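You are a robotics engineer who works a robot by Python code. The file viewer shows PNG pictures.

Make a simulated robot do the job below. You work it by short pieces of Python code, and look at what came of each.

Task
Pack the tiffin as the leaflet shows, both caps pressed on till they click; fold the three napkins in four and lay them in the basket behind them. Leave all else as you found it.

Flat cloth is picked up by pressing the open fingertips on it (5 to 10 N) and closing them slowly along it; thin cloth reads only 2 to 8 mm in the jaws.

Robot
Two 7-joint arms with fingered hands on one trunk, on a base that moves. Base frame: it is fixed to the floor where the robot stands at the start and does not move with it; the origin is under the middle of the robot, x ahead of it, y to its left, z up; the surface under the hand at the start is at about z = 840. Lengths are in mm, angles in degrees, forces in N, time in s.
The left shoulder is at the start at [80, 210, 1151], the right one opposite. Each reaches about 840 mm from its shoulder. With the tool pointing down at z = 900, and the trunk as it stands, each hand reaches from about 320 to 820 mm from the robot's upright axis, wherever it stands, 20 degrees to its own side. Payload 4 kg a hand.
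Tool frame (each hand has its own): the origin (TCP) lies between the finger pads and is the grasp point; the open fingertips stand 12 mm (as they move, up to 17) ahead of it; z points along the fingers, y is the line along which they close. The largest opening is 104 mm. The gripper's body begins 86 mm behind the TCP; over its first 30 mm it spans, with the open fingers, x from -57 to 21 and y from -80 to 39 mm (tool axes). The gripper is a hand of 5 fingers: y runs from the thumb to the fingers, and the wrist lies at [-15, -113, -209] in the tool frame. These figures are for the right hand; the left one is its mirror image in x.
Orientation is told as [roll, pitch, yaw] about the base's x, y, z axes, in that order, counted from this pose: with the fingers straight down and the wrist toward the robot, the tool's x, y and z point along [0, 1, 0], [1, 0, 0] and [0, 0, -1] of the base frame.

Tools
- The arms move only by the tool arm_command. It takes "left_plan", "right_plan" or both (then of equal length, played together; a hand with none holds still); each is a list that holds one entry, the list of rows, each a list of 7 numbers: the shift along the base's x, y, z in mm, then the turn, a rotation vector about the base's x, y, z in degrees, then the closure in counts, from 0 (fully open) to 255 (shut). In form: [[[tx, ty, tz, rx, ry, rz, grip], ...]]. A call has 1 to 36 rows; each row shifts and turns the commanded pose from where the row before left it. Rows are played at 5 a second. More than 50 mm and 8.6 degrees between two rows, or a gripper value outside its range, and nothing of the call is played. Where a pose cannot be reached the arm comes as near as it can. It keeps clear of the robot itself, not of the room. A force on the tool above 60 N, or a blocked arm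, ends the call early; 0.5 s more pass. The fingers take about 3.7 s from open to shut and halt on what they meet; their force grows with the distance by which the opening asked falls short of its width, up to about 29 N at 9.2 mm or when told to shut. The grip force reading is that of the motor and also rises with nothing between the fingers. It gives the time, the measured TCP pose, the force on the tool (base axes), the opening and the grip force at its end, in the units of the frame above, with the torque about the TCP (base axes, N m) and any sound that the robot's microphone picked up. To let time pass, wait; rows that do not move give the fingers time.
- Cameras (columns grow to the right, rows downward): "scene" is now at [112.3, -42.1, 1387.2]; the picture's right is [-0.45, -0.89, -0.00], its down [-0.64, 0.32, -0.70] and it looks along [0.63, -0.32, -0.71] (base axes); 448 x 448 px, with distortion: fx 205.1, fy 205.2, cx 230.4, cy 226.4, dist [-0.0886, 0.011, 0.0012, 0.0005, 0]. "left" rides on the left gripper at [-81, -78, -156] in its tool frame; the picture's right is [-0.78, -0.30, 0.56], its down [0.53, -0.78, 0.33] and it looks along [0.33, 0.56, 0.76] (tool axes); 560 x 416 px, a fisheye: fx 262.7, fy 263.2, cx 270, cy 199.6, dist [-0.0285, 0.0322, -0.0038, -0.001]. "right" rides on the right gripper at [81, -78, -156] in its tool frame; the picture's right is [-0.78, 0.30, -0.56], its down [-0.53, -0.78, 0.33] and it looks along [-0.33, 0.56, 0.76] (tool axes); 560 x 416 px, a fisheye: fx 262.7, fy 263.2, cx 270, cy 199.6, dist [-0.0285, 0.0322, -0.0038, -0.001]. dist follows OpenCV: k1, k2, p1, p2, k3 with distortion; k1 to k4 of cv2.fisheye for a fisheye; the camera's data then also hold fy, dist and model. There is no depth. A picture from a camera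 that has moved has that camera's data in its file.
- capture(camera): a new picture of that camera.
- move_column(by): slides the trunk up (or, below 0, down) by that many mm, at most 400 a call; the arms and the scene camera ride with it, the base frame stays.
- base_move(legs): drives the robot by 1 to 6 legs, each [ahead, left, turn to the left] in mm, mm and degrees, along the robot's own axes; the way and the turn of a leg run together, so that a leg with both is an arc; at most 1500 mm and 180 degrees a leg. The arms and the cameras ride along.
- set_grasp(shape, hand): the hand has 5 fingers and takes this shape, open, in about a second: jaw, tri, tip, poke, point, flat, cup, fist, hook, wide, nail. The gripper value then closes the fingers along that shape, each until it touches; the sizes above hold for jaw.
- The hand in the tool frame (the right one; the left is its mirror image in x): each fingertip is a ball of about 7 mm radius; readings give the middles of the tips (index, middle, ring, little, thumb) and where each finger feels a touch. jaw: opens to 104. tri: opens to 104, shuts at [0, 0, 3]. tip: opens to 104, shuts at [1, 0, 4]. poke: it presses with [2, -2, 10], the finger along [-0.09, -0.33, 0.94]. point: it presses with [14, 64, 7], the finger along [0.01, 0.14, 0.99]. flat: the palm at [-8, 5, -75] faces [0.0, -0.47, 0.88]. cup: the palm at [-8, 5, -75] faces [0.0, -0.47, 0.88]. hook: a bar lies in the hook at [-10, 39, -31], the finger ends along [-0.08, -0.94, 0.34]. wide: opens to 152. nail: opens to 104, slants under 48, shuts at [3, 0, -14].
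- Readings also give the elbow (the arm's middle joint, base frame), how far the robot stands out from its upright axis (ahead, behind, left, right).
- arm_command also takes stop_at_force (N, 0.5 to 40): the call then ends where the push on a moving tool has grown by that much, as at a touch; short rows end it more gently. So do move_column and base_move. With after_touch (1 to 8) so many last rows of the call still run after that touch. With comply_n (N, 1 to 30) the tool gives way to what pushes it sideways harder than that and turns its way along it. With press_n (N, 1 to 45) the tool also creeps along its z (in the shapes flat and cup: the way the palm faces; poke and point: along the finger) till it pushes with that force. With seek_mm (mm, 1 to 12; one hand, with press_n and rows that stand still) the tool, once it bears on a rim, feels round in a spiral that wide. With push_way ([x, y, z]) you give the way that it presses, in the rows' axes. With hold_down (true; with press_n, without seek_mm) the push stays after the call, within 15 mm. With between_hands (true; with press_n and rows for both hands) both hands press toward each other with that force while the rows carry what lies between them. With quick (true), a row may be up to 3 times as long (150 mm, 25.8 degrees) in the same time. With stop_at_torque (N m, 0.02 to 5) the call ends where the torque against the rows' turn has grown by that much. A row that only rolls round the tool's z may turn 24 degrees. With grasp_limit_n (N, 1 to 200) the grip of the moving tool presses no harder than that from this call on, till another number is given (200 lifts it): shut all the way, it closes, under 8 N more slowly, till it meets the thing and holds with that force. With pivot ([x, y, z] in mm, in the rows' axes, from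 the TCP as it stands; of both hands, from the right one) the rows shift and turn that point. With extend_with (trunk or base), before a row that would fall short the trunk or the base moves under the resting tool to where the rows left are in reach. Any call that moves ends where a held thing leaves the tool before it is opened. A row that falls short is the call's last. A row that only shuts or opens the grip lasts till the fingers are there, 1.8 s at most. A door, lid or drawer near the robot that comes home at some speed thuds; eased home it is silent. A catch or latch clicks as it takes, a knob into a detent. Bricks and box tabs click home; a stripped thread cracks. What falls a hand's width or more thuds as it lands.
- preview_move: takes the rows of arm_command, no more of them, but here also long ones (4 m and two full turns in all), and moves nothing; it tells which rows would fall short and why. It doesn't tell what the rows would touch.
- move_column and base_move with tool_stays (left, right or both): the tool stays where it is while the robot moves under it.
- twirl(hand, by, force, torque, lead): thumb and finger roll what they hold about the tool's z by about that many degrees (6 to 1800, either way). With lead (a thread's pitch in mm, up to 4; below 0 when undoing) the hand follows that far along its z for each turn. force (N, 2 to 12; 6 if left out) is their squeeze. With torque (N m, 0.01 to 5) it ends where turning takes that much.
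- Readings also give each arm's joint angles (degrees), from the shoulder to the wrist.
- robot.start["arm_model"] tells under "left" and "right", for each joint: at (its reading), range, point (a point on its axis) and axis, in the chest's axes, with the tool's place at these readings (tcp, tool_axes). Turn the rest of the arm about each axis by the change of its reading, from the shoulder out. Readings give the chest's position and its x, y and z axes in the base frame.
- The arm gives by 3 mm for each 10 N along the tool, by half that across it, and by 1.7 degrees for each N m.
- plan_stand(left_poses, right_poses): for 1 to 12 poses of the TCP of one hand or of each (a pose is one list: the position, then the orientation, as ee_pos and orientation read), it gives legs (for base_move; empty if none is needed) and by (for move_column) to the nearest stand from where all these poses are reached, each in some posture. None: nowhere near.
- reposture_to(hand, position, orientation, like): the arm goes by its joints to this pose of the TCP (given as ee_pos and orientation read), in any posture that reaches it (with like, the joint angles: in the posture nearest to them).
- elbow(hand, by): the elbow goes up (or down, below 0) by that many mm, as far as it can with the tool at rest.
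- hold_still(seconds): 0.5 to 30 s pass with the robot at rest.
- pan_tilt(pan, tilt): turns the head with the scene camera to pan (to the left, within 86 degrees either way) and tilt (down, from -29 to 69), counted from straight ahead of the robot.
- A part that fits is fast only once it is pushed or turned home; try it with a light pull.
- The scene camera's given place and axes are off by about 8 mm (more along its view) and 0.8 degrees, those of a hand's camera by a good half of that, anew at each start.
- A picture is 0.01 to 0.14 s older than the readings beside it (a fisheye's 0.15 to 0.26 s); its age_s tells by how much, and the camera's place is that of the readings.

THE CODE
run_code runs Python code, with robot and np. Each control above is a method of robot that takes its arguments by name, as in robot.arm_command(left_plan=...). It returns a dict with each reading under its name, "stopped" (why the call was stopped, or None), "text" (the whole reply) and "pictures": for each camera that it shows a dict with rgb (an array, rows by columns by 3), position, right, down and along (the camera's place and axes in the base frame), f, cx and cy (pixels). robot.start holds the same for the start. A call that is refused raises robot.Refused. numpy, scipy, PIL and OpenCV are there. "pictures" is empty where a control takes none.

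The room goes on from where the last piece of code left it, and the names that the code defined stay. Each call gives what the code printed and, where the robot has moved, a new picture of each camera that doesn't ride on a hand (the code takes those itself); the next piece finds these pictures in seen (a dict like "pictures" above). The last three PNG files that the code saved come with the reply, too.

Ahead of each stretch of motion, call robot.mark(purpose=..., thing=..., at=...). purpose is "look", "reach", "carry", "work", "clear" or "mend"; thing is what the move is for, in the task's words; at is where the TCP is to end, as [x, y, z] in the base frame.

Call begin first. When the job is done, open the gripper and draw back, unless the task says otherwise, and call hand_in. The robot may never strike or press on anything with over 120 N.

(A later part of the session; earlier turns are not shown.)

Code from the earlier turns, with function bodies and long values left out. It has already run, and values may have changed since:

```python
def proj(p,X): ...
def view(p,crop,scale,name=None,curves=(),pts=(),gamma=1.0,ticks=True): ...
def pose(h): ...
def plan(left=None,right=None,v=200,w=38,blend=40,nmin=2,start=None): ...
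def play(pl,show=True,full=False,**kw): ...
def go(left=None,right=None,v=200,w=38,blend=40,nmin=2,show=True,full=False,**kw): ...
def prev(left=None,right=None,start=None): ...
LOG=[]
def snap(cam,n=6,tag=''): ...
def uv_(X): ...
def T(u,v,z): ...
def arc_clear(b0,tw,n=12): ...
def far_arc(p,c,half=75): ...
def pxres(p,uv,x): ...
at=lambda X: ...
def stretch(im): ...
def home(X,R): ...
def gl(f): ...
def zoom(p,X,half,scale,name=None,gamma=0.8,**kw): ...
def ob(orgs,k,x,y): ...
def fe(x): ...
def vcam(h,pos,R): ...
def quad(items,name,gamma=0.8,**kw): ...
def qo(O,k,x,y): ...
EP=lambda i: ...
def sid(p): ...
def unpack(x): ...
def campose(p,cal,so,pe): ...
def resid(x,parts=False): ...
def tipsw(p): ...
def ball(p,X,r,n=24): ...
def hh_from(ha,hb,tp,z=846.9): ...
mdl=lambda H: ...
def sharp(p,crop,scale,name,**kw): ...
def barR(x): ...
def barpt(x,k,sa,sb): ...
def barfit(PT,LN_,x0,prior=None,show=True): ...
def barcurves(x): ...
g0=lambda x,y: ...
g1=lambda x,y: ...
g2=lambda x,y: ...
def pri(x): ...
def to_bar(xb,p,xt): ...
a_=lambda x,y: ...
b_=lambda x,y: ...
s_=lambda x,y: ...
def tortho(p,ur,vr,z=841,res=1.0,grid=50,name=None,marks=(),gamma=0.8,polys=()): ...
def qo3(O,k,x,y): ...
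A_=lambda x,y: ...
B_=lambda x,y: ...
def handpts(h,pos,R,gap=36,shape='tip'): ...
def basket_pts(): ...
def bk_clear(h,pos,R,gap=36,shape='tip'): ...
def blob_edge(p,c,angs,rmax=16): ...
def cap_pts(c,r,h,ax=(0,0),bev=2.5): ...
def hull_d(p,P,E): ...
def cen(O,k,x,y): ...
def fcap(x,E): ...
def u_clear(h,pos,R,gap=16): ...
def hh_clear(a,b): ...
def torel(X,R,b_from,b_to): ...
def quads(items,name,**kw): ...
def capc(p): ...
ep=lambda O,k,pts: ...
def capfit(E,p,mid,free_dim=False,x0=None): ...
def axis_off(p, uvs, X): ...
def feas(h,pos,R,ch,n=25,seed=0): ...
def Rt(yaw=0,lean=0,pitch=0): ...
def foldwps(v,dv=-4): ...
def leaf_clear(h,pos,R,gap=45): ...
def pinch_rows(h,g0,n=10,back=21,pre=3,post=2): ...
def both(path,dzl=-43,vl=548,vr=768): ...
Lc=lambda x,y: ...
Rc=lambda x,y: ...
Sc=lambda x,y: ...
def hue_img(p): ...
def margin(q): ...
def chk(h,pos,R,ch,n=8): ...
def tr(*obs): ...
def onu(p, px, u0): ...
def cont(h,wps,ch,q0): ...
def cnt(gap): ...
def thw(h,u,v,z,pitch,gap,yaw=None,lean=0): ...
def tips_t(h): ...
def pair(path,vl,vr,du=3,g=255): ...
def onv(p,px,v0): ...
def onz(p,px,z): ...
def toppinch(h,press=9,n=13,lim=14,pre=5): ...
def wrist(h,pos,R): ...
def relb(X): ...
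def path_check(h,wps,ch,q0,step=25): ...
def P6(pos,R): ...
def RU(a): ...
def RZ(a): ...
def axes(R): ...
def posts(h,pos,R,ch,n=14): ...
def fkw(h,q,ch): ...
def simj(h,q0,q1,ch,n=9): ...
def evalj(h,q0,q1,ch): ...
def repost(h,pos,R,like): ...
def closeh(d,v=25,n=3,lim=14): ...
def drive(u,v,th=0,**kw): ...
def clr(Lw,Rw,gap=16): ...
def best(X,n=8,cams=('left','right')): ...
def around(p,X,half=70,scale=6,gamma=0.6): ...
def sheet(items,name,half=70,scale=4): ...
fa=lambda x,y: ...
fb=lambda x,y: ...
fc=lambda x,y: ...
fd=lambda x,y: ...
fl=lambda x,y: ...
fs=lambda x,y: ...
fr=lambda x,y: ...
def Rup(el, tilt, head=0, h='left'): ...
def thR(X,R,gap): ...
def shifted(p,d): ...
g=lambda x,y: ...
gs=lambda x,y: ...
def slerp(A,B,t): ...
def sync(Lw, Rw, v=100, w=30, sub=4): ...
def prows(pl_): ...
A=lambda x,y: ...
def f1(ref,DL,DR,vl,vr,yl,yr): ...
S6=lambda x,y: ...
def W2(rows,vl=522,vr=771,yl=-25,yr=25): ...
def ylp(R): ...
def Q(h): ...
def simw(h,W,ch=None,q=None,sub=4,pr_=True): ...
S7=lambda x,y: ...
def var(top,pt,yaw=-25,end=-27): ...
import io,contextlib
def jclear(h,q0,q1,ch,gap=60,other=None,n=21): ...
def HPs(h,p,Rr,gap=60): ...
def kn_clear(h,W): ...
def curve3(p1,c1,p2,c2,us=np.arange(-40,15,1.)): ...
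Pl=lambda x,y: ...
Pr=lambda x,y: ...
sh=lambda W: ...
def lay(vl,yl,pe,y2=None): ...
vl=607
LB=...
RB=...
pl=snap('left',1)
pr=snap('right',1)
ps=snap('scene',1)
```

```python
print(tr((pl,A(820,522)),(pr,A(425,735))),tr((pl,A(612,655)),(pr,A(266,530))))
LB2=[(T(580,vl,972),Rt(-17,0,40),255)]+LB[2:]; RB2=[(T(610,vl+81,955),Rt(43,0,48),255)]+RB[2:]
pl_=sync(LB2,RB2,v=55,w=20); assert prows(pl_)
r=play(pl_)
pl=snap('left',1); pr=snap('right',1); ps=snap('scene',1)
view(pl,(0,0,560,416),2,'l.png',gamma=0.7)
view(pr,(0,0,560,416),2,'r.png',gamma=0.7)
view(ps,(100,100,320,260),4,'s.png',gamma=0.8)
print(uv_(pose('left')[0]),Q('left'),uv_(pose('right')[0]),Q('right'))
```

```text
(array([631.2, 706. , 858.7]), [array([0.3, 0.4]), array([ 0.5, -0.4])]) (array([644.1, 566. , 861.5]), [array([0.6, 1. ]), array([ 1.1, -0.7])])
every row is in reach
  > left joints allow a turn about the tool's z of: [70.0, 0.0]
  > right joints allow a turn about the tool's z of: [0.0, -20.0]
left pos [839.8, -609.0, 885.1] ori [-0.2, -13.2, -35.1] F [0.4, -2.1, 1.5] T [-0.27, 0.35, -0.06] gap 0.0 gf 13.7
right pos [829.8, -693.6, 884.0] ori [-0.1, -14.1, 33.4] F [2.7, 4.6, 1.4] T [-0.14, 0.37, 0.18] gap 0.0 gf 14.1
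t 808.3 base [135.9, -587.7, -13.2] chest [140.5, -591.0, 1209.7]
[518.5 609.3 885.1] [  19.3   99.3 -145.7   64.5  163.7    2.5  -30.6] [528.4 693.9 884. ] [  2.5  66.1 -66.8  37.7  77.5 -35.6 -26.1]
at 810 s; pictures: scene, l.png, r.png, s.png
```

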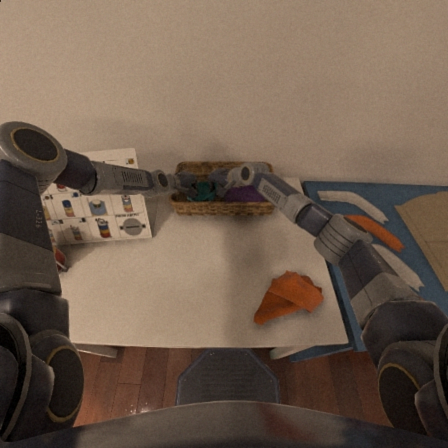

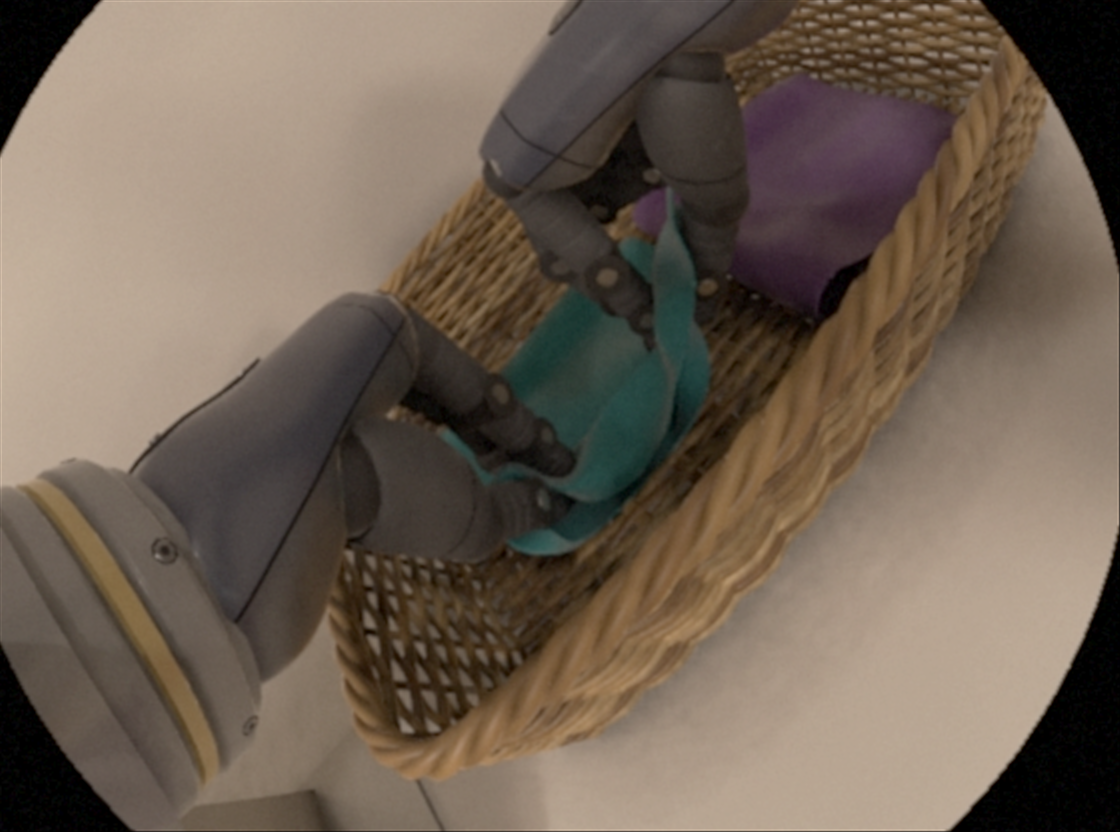

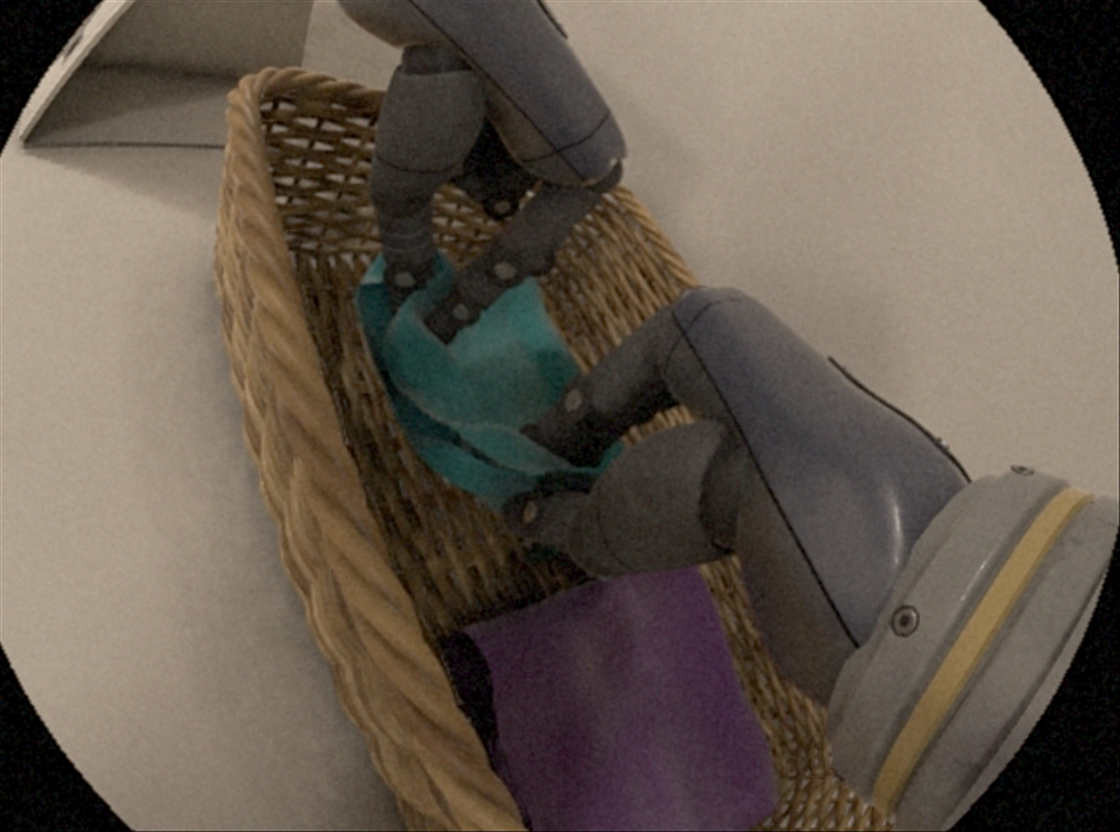

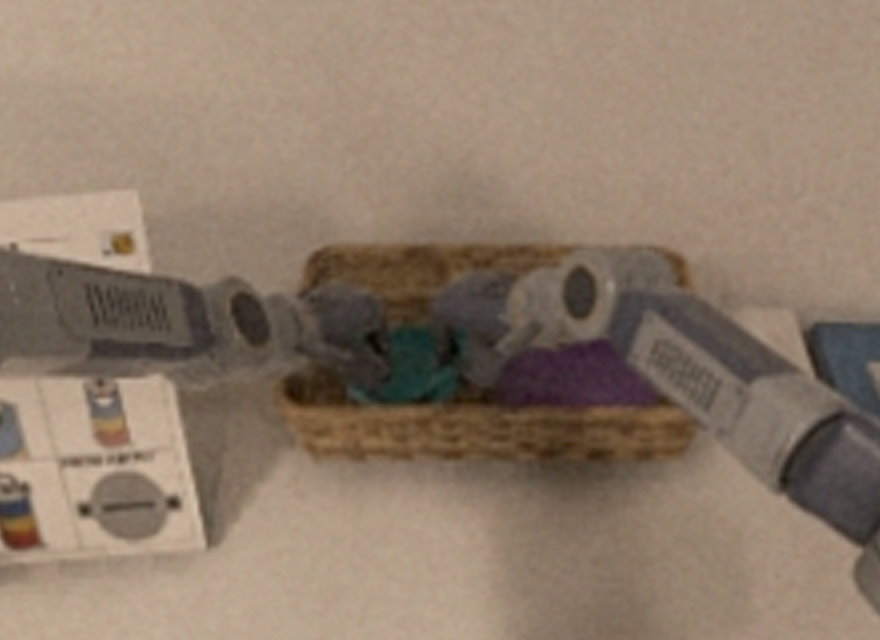

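```python
LO_=[(T(516,607,886),Rt(-23,0,14),cnt(20)),(T(512,606,900),Rt(-24,0,15),cnt(28)),(T(503,604,936),Rt(-24,0,18),cnt(30)),(T(490,604,990),Rt(-24,0,24),cnt(32))]
RO_=[(T(525,694,885),Rt(47,0,14),cnt(20)),(T(519,697,900),Rt(47,0,15),cnt(28)),(T(508,704,936),Rt(46,0,18),cnt(30)),(T(492,725,990),Rt(42,0,22),cnt(32))]
clr(LO_,RO_,30); print([leaf_clear('left',w[0],w[1]) for w in LO_])
r=prev(left=LO_,right=RO_); assert r['text'].startswith('every row')
robot.mark(purpose="clear",thing="teal napkin (in the basket)",at=[float(x) for x in LO_[-1][0]])
r=go(left=LO_,right=RO_,v=45,w=20,blend=6)
pl=snap('left',1); pr=snap('right',1); ps=snap('scene',1)
view(pl,(0,0,560,416),2,'l.png',gamma=0.7)
view(pr,(0,0,560,416),2,'r.png',gamma=0.7)
view(ps,(100,100,320,260),4,'s.png',gamma=0.8)
print(uv_(pose('left')[0]),Q('left'),uv_(pose('right')[0]),Q('right'))
```

```text
0 0 bk 11 32 hh 30 umax 573
0 0.33 bk 12 31 hh 32 umax 571
0 0.66 bk 13 30 hh 33 umax 568
0 1 bk 13 30 hh 35 umax 566
1 0 bk 13 30 hh 35 umax 566
1 0.33 bk 15 30 hh 39 umax 562
1 0.66 bk 18 31 hh 43 umax 557
1 1 bk 21 32 hh 46 umax 552
2 0 bk 21 32 hh 46 umax 552
2 0.33 bk 32 39 hh 54 umax 545
2 0.66 bk 43 48 hh 62 umax 538
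2 1 bk 55 58 hh 71 umax 531
[39, 41, 47, 61]
left hand would fall short: row 4 (row 4: the arm would meet the robot's body; short by 28.0 mm and 3.0 degrees; another posture of the arm reaches the last pose; with extend_with the robot looks for a place from which the rows are in reach)
left fingertips at the last pose, as now bent (base frame): [[812.0, -607.0, 986.0], [823.0, -593.0, 987.0], [804.0, -558.0, 1048.0], [809.0, -546.0, 1052.0], [809.0, -594.0, 983.0]]
right fingertips at the last pose, as now bent (base frame): [[787.0, -705.0, 988.0], [797.0, -720.0, 988.0], [774.0, -752.0, 1050.0], [777.0, -764.0, 1054.0], [781.0, -721.0, 984.0]]
Traceback (most recent call last):
  File "code335", line 4, in <module>
    r=prev(left=LO_,right=RO_); assert r['text'].startswith('every row')
                                       ~~~~~~~~~~~~~~~~~~~~^^^^^^^^^^^^^
AssertionError
at 814 s; pictures: scene
```

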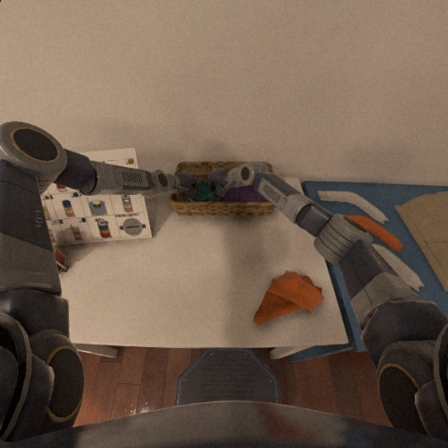

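```python
ok=None
for y3,p3,y4,p4,v4 in[(-26,22,-30,36,610),(-28,20,-36,30,620),(-24,24,-24,42,604),(-30,18,-42,24,630)]:
    L_=LO_[:2]+[(T(504,606,936),Rt(y3,0,p3),cnt(30)),(T(492,v4,988),Rt(y4,0,p4),cnt(32))]
    with contextlib.redirect_stdout(io.StringIO()):
        r=prev(left=L_,right=RO_)
    print(y3,p3,y4,p4,[ (bk_clear('left',w[0],w[1],30),leaf_clear('left',w[0],w[1])) for w in L_[2:]],r['text'][:100])
```

```text
-26 22 -30 36 [(20, 43), (51, 49)] every row is in reach
left fingertips at the last pose, as now bent (base frame): [[812.0, -614.0, 9
-28 20 -36 30 [(22, 40), (54, 52)] every row is in reach
left fingertips at the last pose, as now bent (base frame): [[808.0, -623.0, 9
-24 24 -24 42 [(19, 45), (47, 52)] every row is in reach
left fingertips at the last pose, as now bent (base frame): [[814.0, -608.0, 9
-30 18 -42 24 [(24, 38), (56, 53)] every row is in reach
left fingertips at the last pose, as now bent (base frame): [[804.0, -632.0, 9
at 819 s; pictures: scene
```

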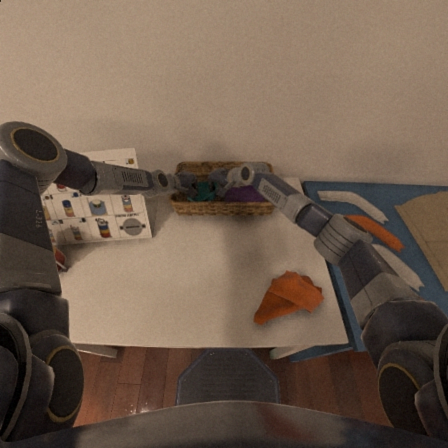

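```python
LO_=LO_[:2]+[(T(504,606,936),Rt(-28,0,20),cnt(30)),(T(492,620,988),Rt(-36,0,30),cnt(32))]
robot.mark(purpose="clear",thing="teal napkin (in the basket)",at=[float(x) for x in LO_[-1][0]])
pl_=plan(left=LO_,right=RO_,v=45,w=20,blend=6); print(prows(pl_))
r=play(pl_)
pl=snap('left',1); pr=snap('right',1); ps=snap('scene',1)
view(pl,(0,0,560,416),2,'l.png',gamma=0.7)
view(pr,(0,0,560,416),2,'r.png',gamma=0.7)
view(ps,(100,100,320,260),4,'s.png',gamma=0.8)
print(uv_(pose('left')[0]),Q('left'),uv_(pose('right')[0]),Q('right'))
```

```text
every row is in reach
True
  > left joints allow a turn about the tool's z of: [130.0, -10.0]
  > right joints allow a turn about the tool's z of: [140.0, -70.0]
left pos [811.9, -612.2, 987.3] ori [0.5, -29.9, -49.7] F [0.3, 3.2, 1.6] T [-0.07, 0.27, -0.22] gap 30.4 gf 0.1
right pos [787.2, -716.5, 990.5] ori [-0.1, -21.8, 28.9] F [1.4, 1.6, -1.2] T [-0.29, 0.04, 0.14] gap 31.5 gf 0.0
t 824.0 base [135.9, -587.7, -13.2] chest [140.1, -590.7, 1209.9]
[492.1 618.9 987.3] [  45.4   89.3 -109.2   79.   124.1   -4.7  -32.7] [492.3 726.1 990.5] [ 19.8  66.6 -69.3  69.8  59.2 -40.7   1.2]
at 824 s; pictures: scene, l.png, r.png, s.png
```

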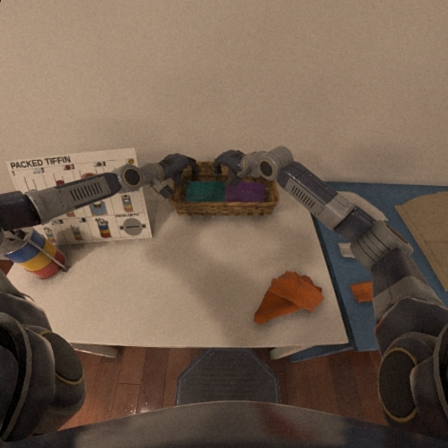

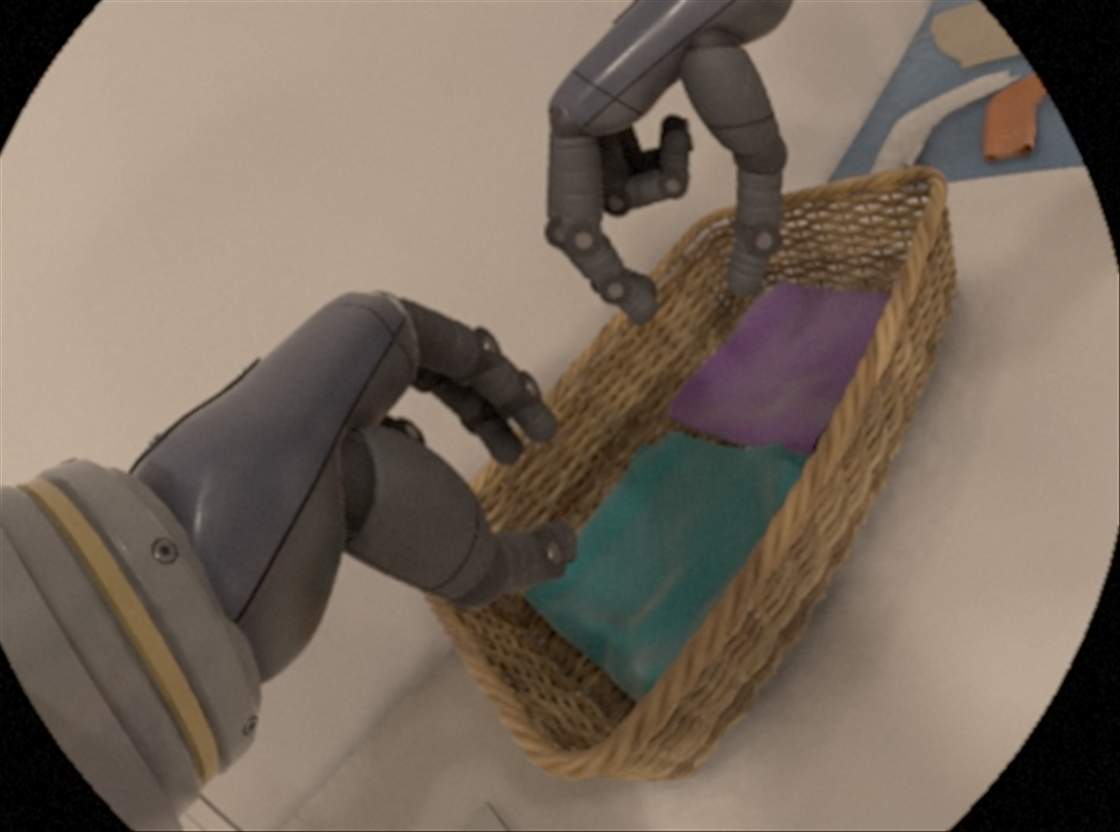

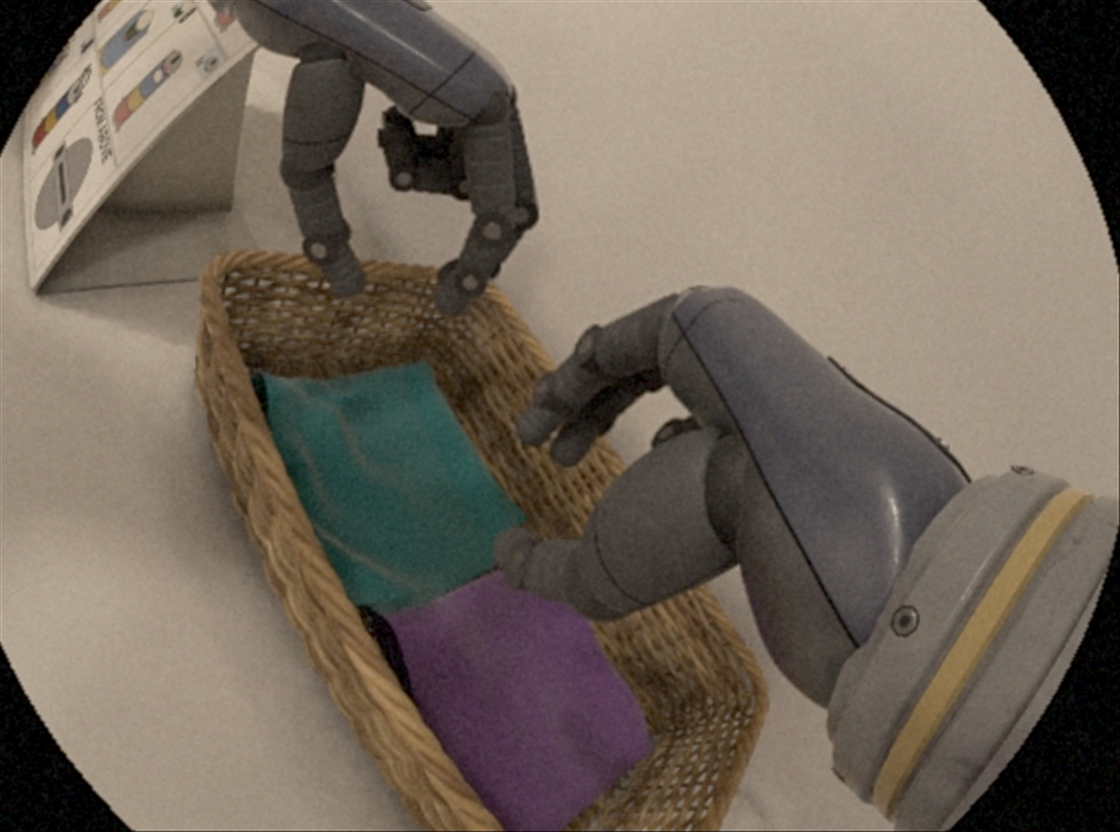

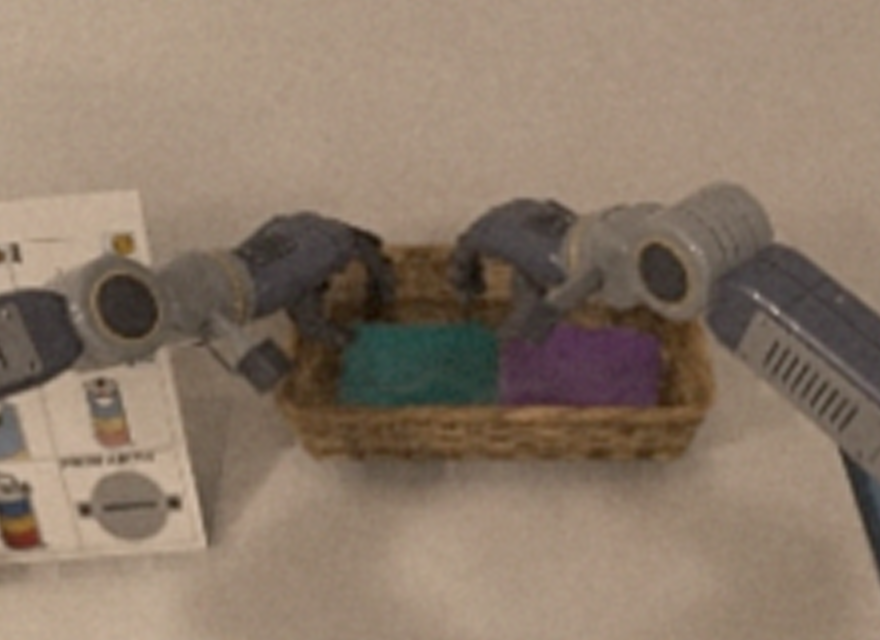

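```python
ps=snap('scene',8)
tortho(ps,(30,260),(800,1060),z=855,res=0.27,grid=25,name='o.png',gamma=0.7)
X0=T(140,930,855)
b=best(X0,n=14)
print(b if not isinstance(b,list) else [(x if not isinstance(x,tuple) else tuple(y if not isinstance(y,dict) else '' for y in x)) for x in b][:14])
```

```text
[(310, 190, 'right', [-68, 727, 965], [366, 324]), (329, 237, 'right', [-96, 742, 985], [335, 326]), (330, 353, 'right', [-113, 768, 991], [344, 358]), (341, 246, 'right', [-109, 750, 1003], [319, 325]), (342, 344, 'right', [-124, 767, 1001], [341, 352]), (347, 199, 'right', [6, 720, 1096], [301, 379]), (352, 134, 'right', [144, 1102, 1162], [83, 181]), (361, 221, 'right', [-177, 760, 825], [335, 276]), (365, 223, 'right', [-182, 760, 868], [332, 281]), (371, 356, 'right', [-198, 778, 873], [366, 296]), (374, 226, 'right', [-193, 760, 861], [331, 271]), (376, 252, 'right', [-217, 810, 857], [307, 240]), (390, 165, 'right', [58, 707, 1164], [287, 309]), (390, 347, 'right', [-215, 771, 873], [368, 293])]
at 824 s; pictures: o.png
```

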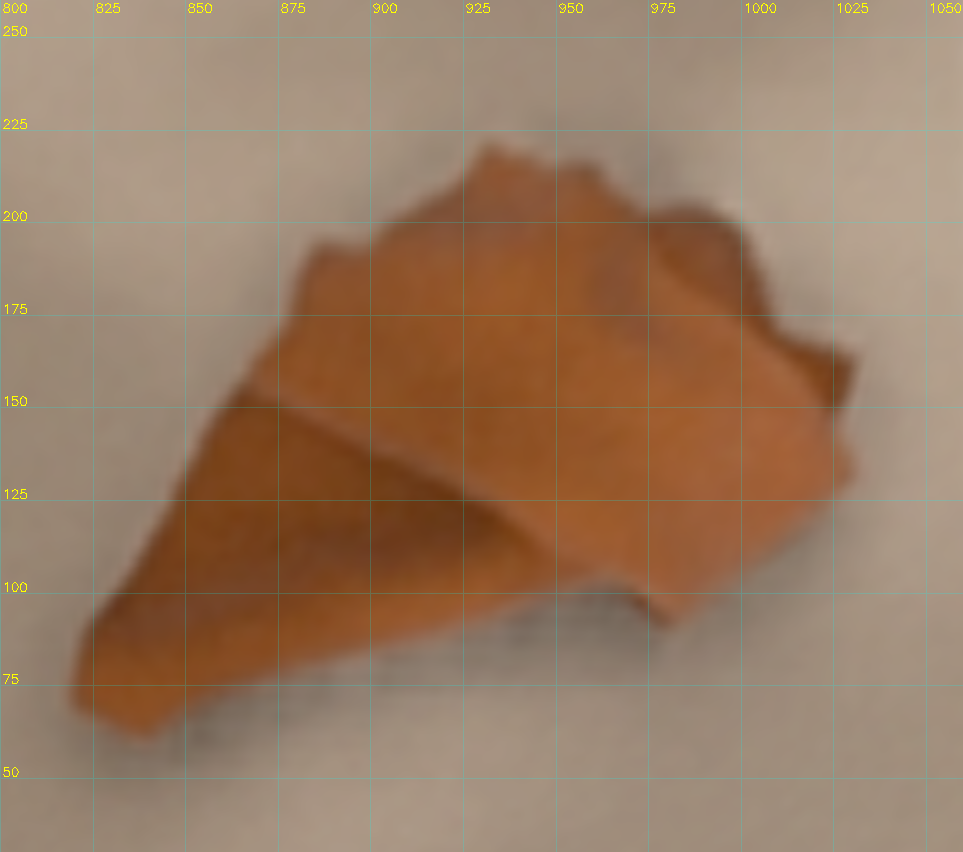

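```python
from PIL import Image, ImageDraw
def crops(idx,X,half=70,scale=4,cols=3,name='c.png',gamma=0.7):
    ims=[]
    for i in idx:
        p=LOG[i]; px=np.ravel(proj(p,np.array([X])))[:2]
        im=Image.fromarray((255*(p['rgb']/255.)**gamma).astype(np.uint8)).crop((int(px[0]-half),int(px[1]-half),int(px[0]+half),int(px[1]+half))).resize((2*half*scale,)*2,Image.BICUBIC)
        ImageDraw.Draw(im).text((5,5),f"{i} {p['cam']} o=({int(px[0]-half)},{int(px[1]-half)})",fill=(255,255,0)); ims.append(im)
    W=2*half*scale; S=Image.new('RGB',(W*cols,W*((len(ims)+cols-1)//cols)))
    for k,im in enumerate(ims): S.paste(im,(W*(k%cols),W*(k//cols)))
    S.save(name)
L_=[(i,p['cam'],np.round(uv_(p['position'])),np.round(np.ravel(proj(p,np.array([X0])))[:2])) for i,p in enumerate(LOG) if i>355 and p.get('cam')=='left' and np.dot(X0-p['position'],p['along'])>150]
for l in L_: print(l)
crops([353,134,199,165],X0,half=85,scale=3,cols=2,name='c.png')
```

```text
(358, 'left', array([-256.,  519.,  874.]), array([439., 117.]))
(361, 'left', array([-181.,  684.,  796.]), array([413., 147.]))
(363, 'left', array([-198.,  683.,  865.]), array([406., 148.]))
(365, 'left', array([-201.,  679.,  861.]), array([400., 140.]))
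(368, 'left', array([-189.,  710., 1075.]), array([412., 190.]))
(371, 'left', array([-193.,  515.,  893.]), array([473., 262.]))
(374, 'left', array([-193.,  516.,  902.]), array([468., 340.]))
(377, 'left', array([-185.,  695., 1074.]), array([372., 122.]))
(380, 'left', array([-196.,  518.,  889.]), array([481., 199.]))
(383, 'left', array([-252.,  503.,  898.]), array([467., 204.]))
(388, 'left', array([-338.,  435.,  898.]), array([460., 203.]))
(391, 'left', array([-302.,  465.,  882.]), array([396.,  93.]))
(393, 'left', array([-171.,  536.,  788.]), array([507., 158.]))
(395, 'left', array([-192.,  509.,  868.]), array([447., 125.]))
(398, 'left', array([-197.,  505.,  867.]), array([439., 115.]))
(401, 'left', array([-197.,  505.,  867.]), array([439., 115.]))
(404, 'left', array([-197.,  505.,  867.]), array([439., 115.]))
(407, 'left', array([ -98.,  537., 1134.]), array([535., 179.]))
at 824 s; pictures: c.png
```

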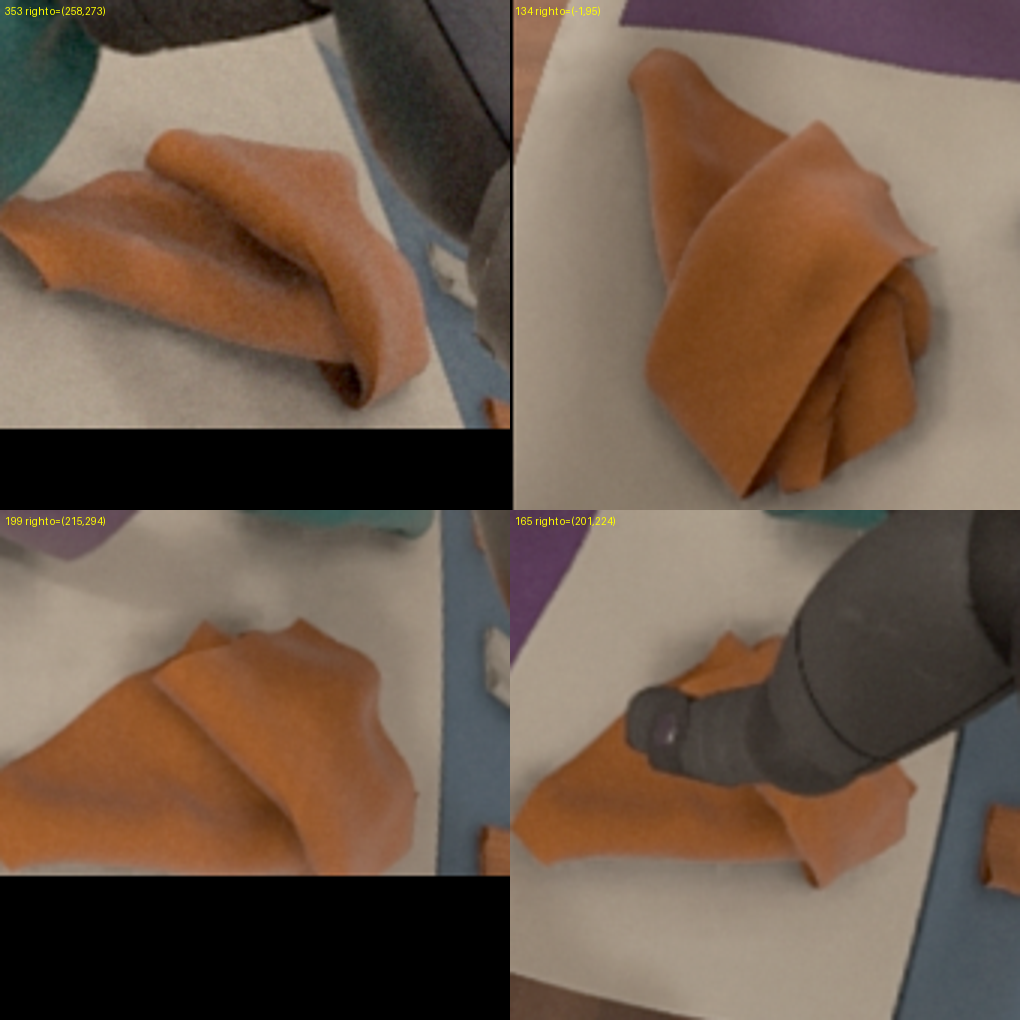

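```python
o={353:(258,273,0,0),134:(-1,95,510,0),199:(215,294,0,510),165:(201,224,510,510)}
C=lambda i,x,y:(LOG[i],(o[i][0]+(x-o[i][2])/3,o[i][1]+(y-o[i][3])/3))
for nm,a,bs in[('tip',C(134,937,248),[C(199,300,620),C(199,376,660),C(353,345,155)]),('p2',C(134,888,182),[C(199,205,622),C(199,300,620)]),('p3',C(134,820,122),[C(199,153,678),C(353,150,155)]),('cone',C(134,630,78),[C(353,47,288),C(353,0,215)]),('cone2',C(134,660,50),[C(353,47,288),C(353,0,215)]),('r',C(134,800,490),[C(165,915,790),C(199,417,795)]),('r2',C(134,912,420),[C(165,915,790)])]:
    for b_2 in bs:
        X,res=tr(a,b_2); print(nm,np.round(X),round(float(sum(np.linalg.norm(x) for x in res)),1))
crops([134],X0,half=85,scale=6,cols=1,name='c.png')
crops([368,377,352,343],X0,half=55,scale=5,cols=2,name='d.png')
print([(i,p['cam'],np.round(uv_(p['position']))) for i,p in enumerate(LOG) if p.get('cam')!='scene' and uv_(p['position'])[0]>60 and uv_(p['position'])[1]>650 and np.dot(X0-p['position'],p['along'])>40])
```

```text
tip [215. 929. 867.] 3.0
tip [201. 951. 897.] 14.4
tip [204. 953. 896.] 13.4
p2 [195. 887. 853.] 2.8
p2 [192. 910. 888.] 2.0
p3 [156. 865. 861.] 8.5
p3 [158. 867. 861.] 8.2
cone [ 60. 842. 853.] 4.9
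cone [ 65. 827. 851.] 16.9
cone2 [ 67. 836. 856.] 22.3
cone2 [ 73. 821. 854.] 0.7
r [ 156. 1029.  861.] 2.5
r [ 156. 1029.  863.] 2.9
r2 [ 176. 1012.  879.] 33.9
[(119, 'right', array([  79.,  754., 1162.])), (122, 'right', array([  79.,  754., 1162.])), (131, 'right', array([  79.,  753., 1162.])), (134, 'right', array([ 144., 1102., 1162.])), (136, 'left', array([ 223.,  755., 1028.])), (137, 'right', array([ 292., 1062., 1029.])), (138, 'left', array([238., 751., 972.])), (139, 'right', array([ 305., 1051.,  971.])), (140, 'left', array([ 141.,  668., 1228.])), (141, 'right', array([ 141.,  752., 1208.])), (168, 'right', array([ 217.,  717., 1006.])), (169, 'right', array([ 233.,  705., 1007.])), (172, 'right', array([ 233.,  705., 1007.])), (174, 'right', array([ 235.,  704., 1004.])), (175, 'right', array([ 237.,  702., 1003.])), (177, 'right', array([ 205.,  705., 1033.])), (180, 'right', array([ 222.,  693., 1006.])), (181, 'right', array([ 222.,  694., 1004.])), (184, 'right', array([ 222.,  694., 1004.])), (187, 'right', array([ 198.,  696., 1032.])), (193, 'right', array([  61.,  721., 1124.])), (196, 'right', array([ 141.,  722., 1285.])), (202, 'right', array([137., 721., 981.])), (208, 'right', array([ 120.,  713., 1007.])), (312, 'right', array([ 264.,  794., 1044.])), (314, 'right', array([ 267.,  792., 1003.])), (316, 'right', array([ 175.,  776., 1359.]))]
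at 824 s; pictures: c.png, d.png
```

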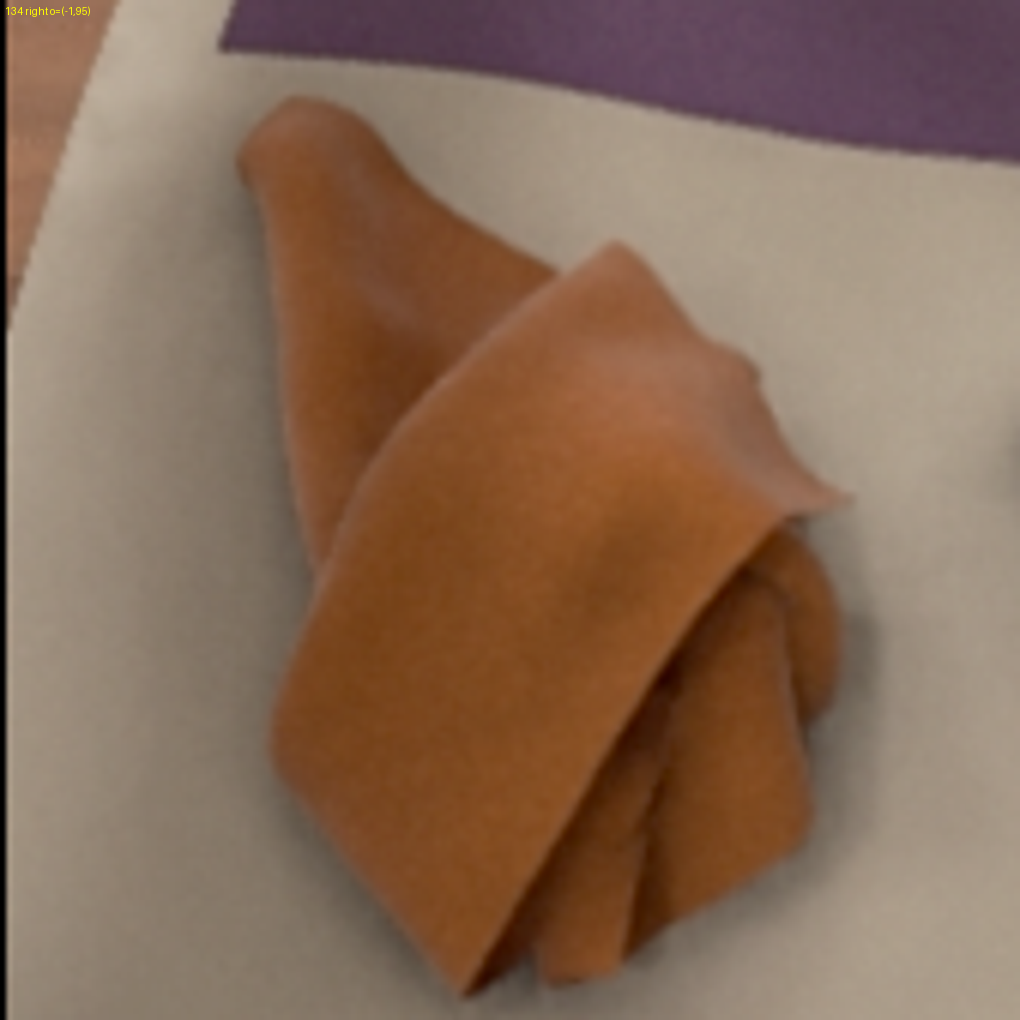

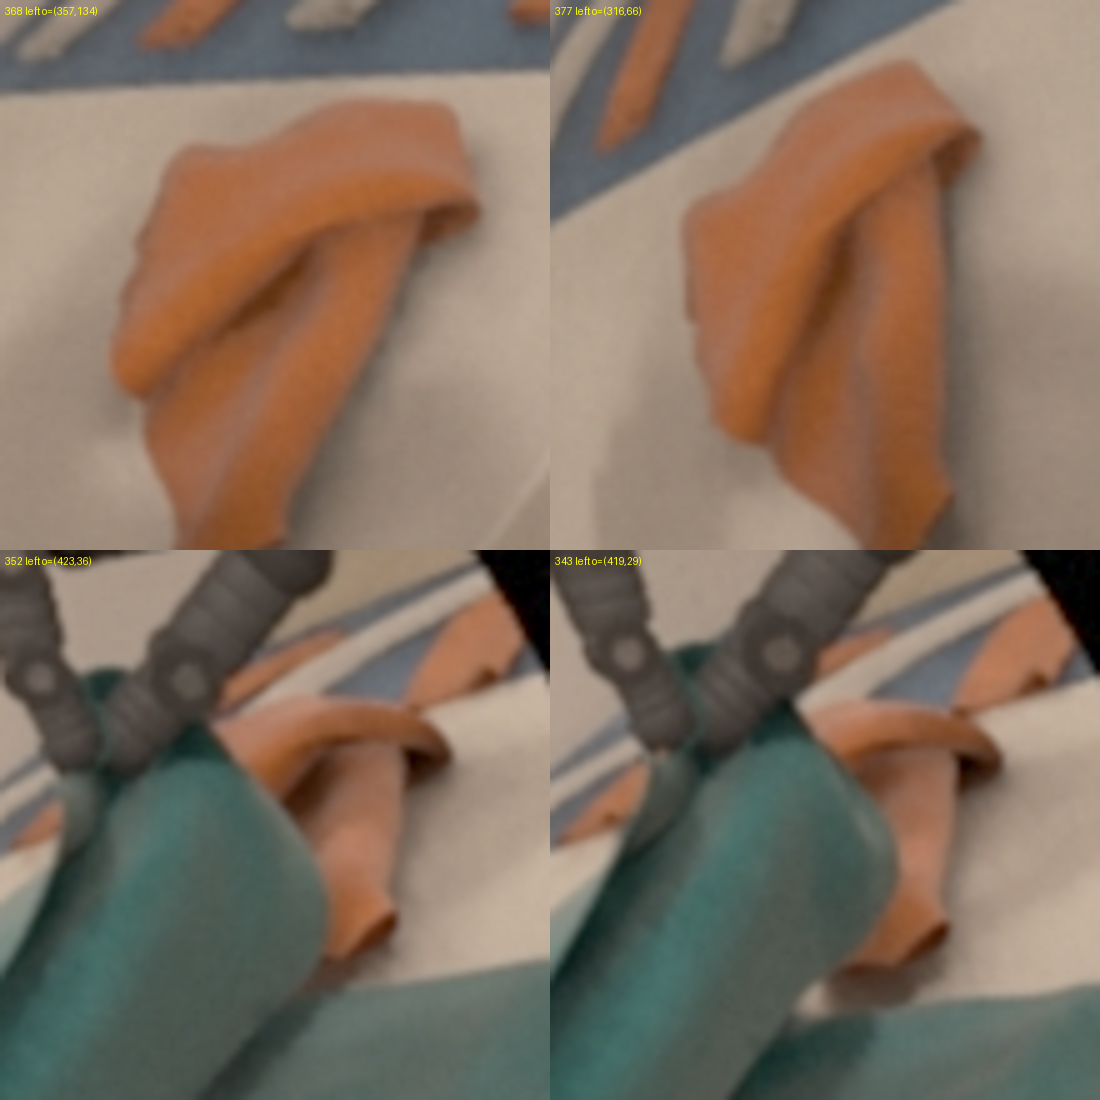

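```python
Rw=[(T(400,830,1020),Rt(60,0,24),cnt(34)),(T(270,950,985),Rt(82,0,26),cnt(36)),(T(216,962,930),Rt(88,0,28),cnt(36))]
Rn=[thR(T(210,948,864),Rt(88,0,28),30),(T(208,934,870),Rt(80,0,30),255),(T(200,920,960),Rt(75,0,25),255),(T(380,880,1275),Rt(85,-10,20),255)]
r=prev(right=Rw+Rn); simw('right',Rw+Rn);
print([bk_clear('right',w[0],w[1],36) for w in Rw])
```

```text
every row is in reach
right fingertips at the last pose, as now bent (base frame): [[642.0, -816.0, 1278.0], [658.0, -822.0, 1281.0], [648.0, -870.0, 1327.0], [656.0, -877.0, 1335.0], [637.0, -860.0, 1264.0]]
right [ 400.  830. 1020.] [ 45.  62. -67.  86.  91. -55. -35.] err 0.0 margin 60.0
right [270. 950. 985.] [ 69.  53. -67.  89. 111. -86. -69.] err 0.0 margin 29.0
right [216. 962. 930.] [ 79.  44. -74.  89. 108. -94. -80.] err 0.0 margin 21.0
right [211. 929. 877.] [ 81.  37. -80.  88. 102. -90. -85.] err 0.0 margin 25.0
right [208. 934. 870.] [ 90.  32. -83.  91.  99. -88. -84.] err 0.0 margin 17.0
right [200. 920. 960.] [ 89.  38. -78. 110.  98. -84. -61.] err 0.0 margin 18.0
right [ 380.  880. 1275.] [ 37.  96. -46.  62. 116. -89. -49.] err 0.0 margin 26.0
[89, 172, 193]
at 824 s; pictures: scene
```

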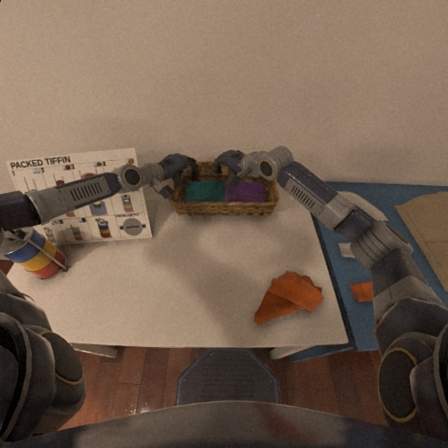

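```python
Lw=[(T(470,640,1010),Rt(-42,0,38),cnt(34)),(T(450,675,1015),Rt(-50,0,50),cnt(36)),(T(438,694,1010),Rt(-55,0,60),cnt(36))]
clr(Lw,Rw,36); print([leaf_clear('left',w[0],w[1]) for w in Lw])
pl_=plan(left=Lw,right=Rw,v=170,w=38,blend=40); assert prows(pl_)
robot.mark(purpose="reach",thing="orange napkin (top corner)",at=[float(x) for x in T(208,934,870)])
r=play(pl_)
pr=snap('right',4); ps=snap('scene',4); pl=snap('left',1)
view(pr,(120,150,360,400),4,'r.png',gamma=0.7)
view(ps,(240,240,350,340),8,'s.png',gamma=0.7)
view(pl,(0,0,560,416),2,'l.png',gamma=0.7)
print(uv_(pose('left')[0]),Q('left'),uv_(pose('right')[0]),Q('right'),tips_t('right')[[0,1,4]])
```

```text
0 0 bk 62 89 hh 150 umax 495
0 0.33 bk 62 107 hh 193 umax 487
0 0.66 bk 62 134 hh 238 umax 480
0 1 bk 62 172 hh 287 umax 473
1 0 bk 62 172 hh 287 umax 473
1 0.33 bk 60 180 hh 296 umax 468
1 0.66 bk 57 185 hh 302 umax 464
1 1 bk 55 193 hh 309 umax 460
[69, 75, 62]
every row is in reach
  > left joints allow a turn about the tool's z of: [130.0, -70.0]
  > right joints allow a turn about the tool's z of: [140.0, -120.0]
left pos [741.5, -673.0, 1010.7] ori [-0.4, -59.8, -68.0] F [-0.5, 4.2, 2.4] T [0.31, 0.19, -0.01] gap 34.4 gf 0.1
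right pos [463.2, -882.0, 930.1] ori [-0.1, -28.2, 74.6] F [0.7, 2.8, 1.1] T [-0.32, 0.06, 0.09] gap 36.1 gf 0.1
t 828.0 base [135.9, -587.7, -13.2] chest [138.6, -591.5, 1209.7]
[ 437.7  694.4 1010.7] [ 46.2  41.3 -66.2  76.1 132.7 -38.  -91.4] [215.4 962.2 930.1] [ 79.2  43.6 -73.3  89.9 107.9 -94.1 -79.7] [[207.6 937.7 937.5]
 [225.9 938.2 938.1]
 [213.6 982.7 915.3]]
at 828 s; pictures: scene, r.png, s.png, l.png
```

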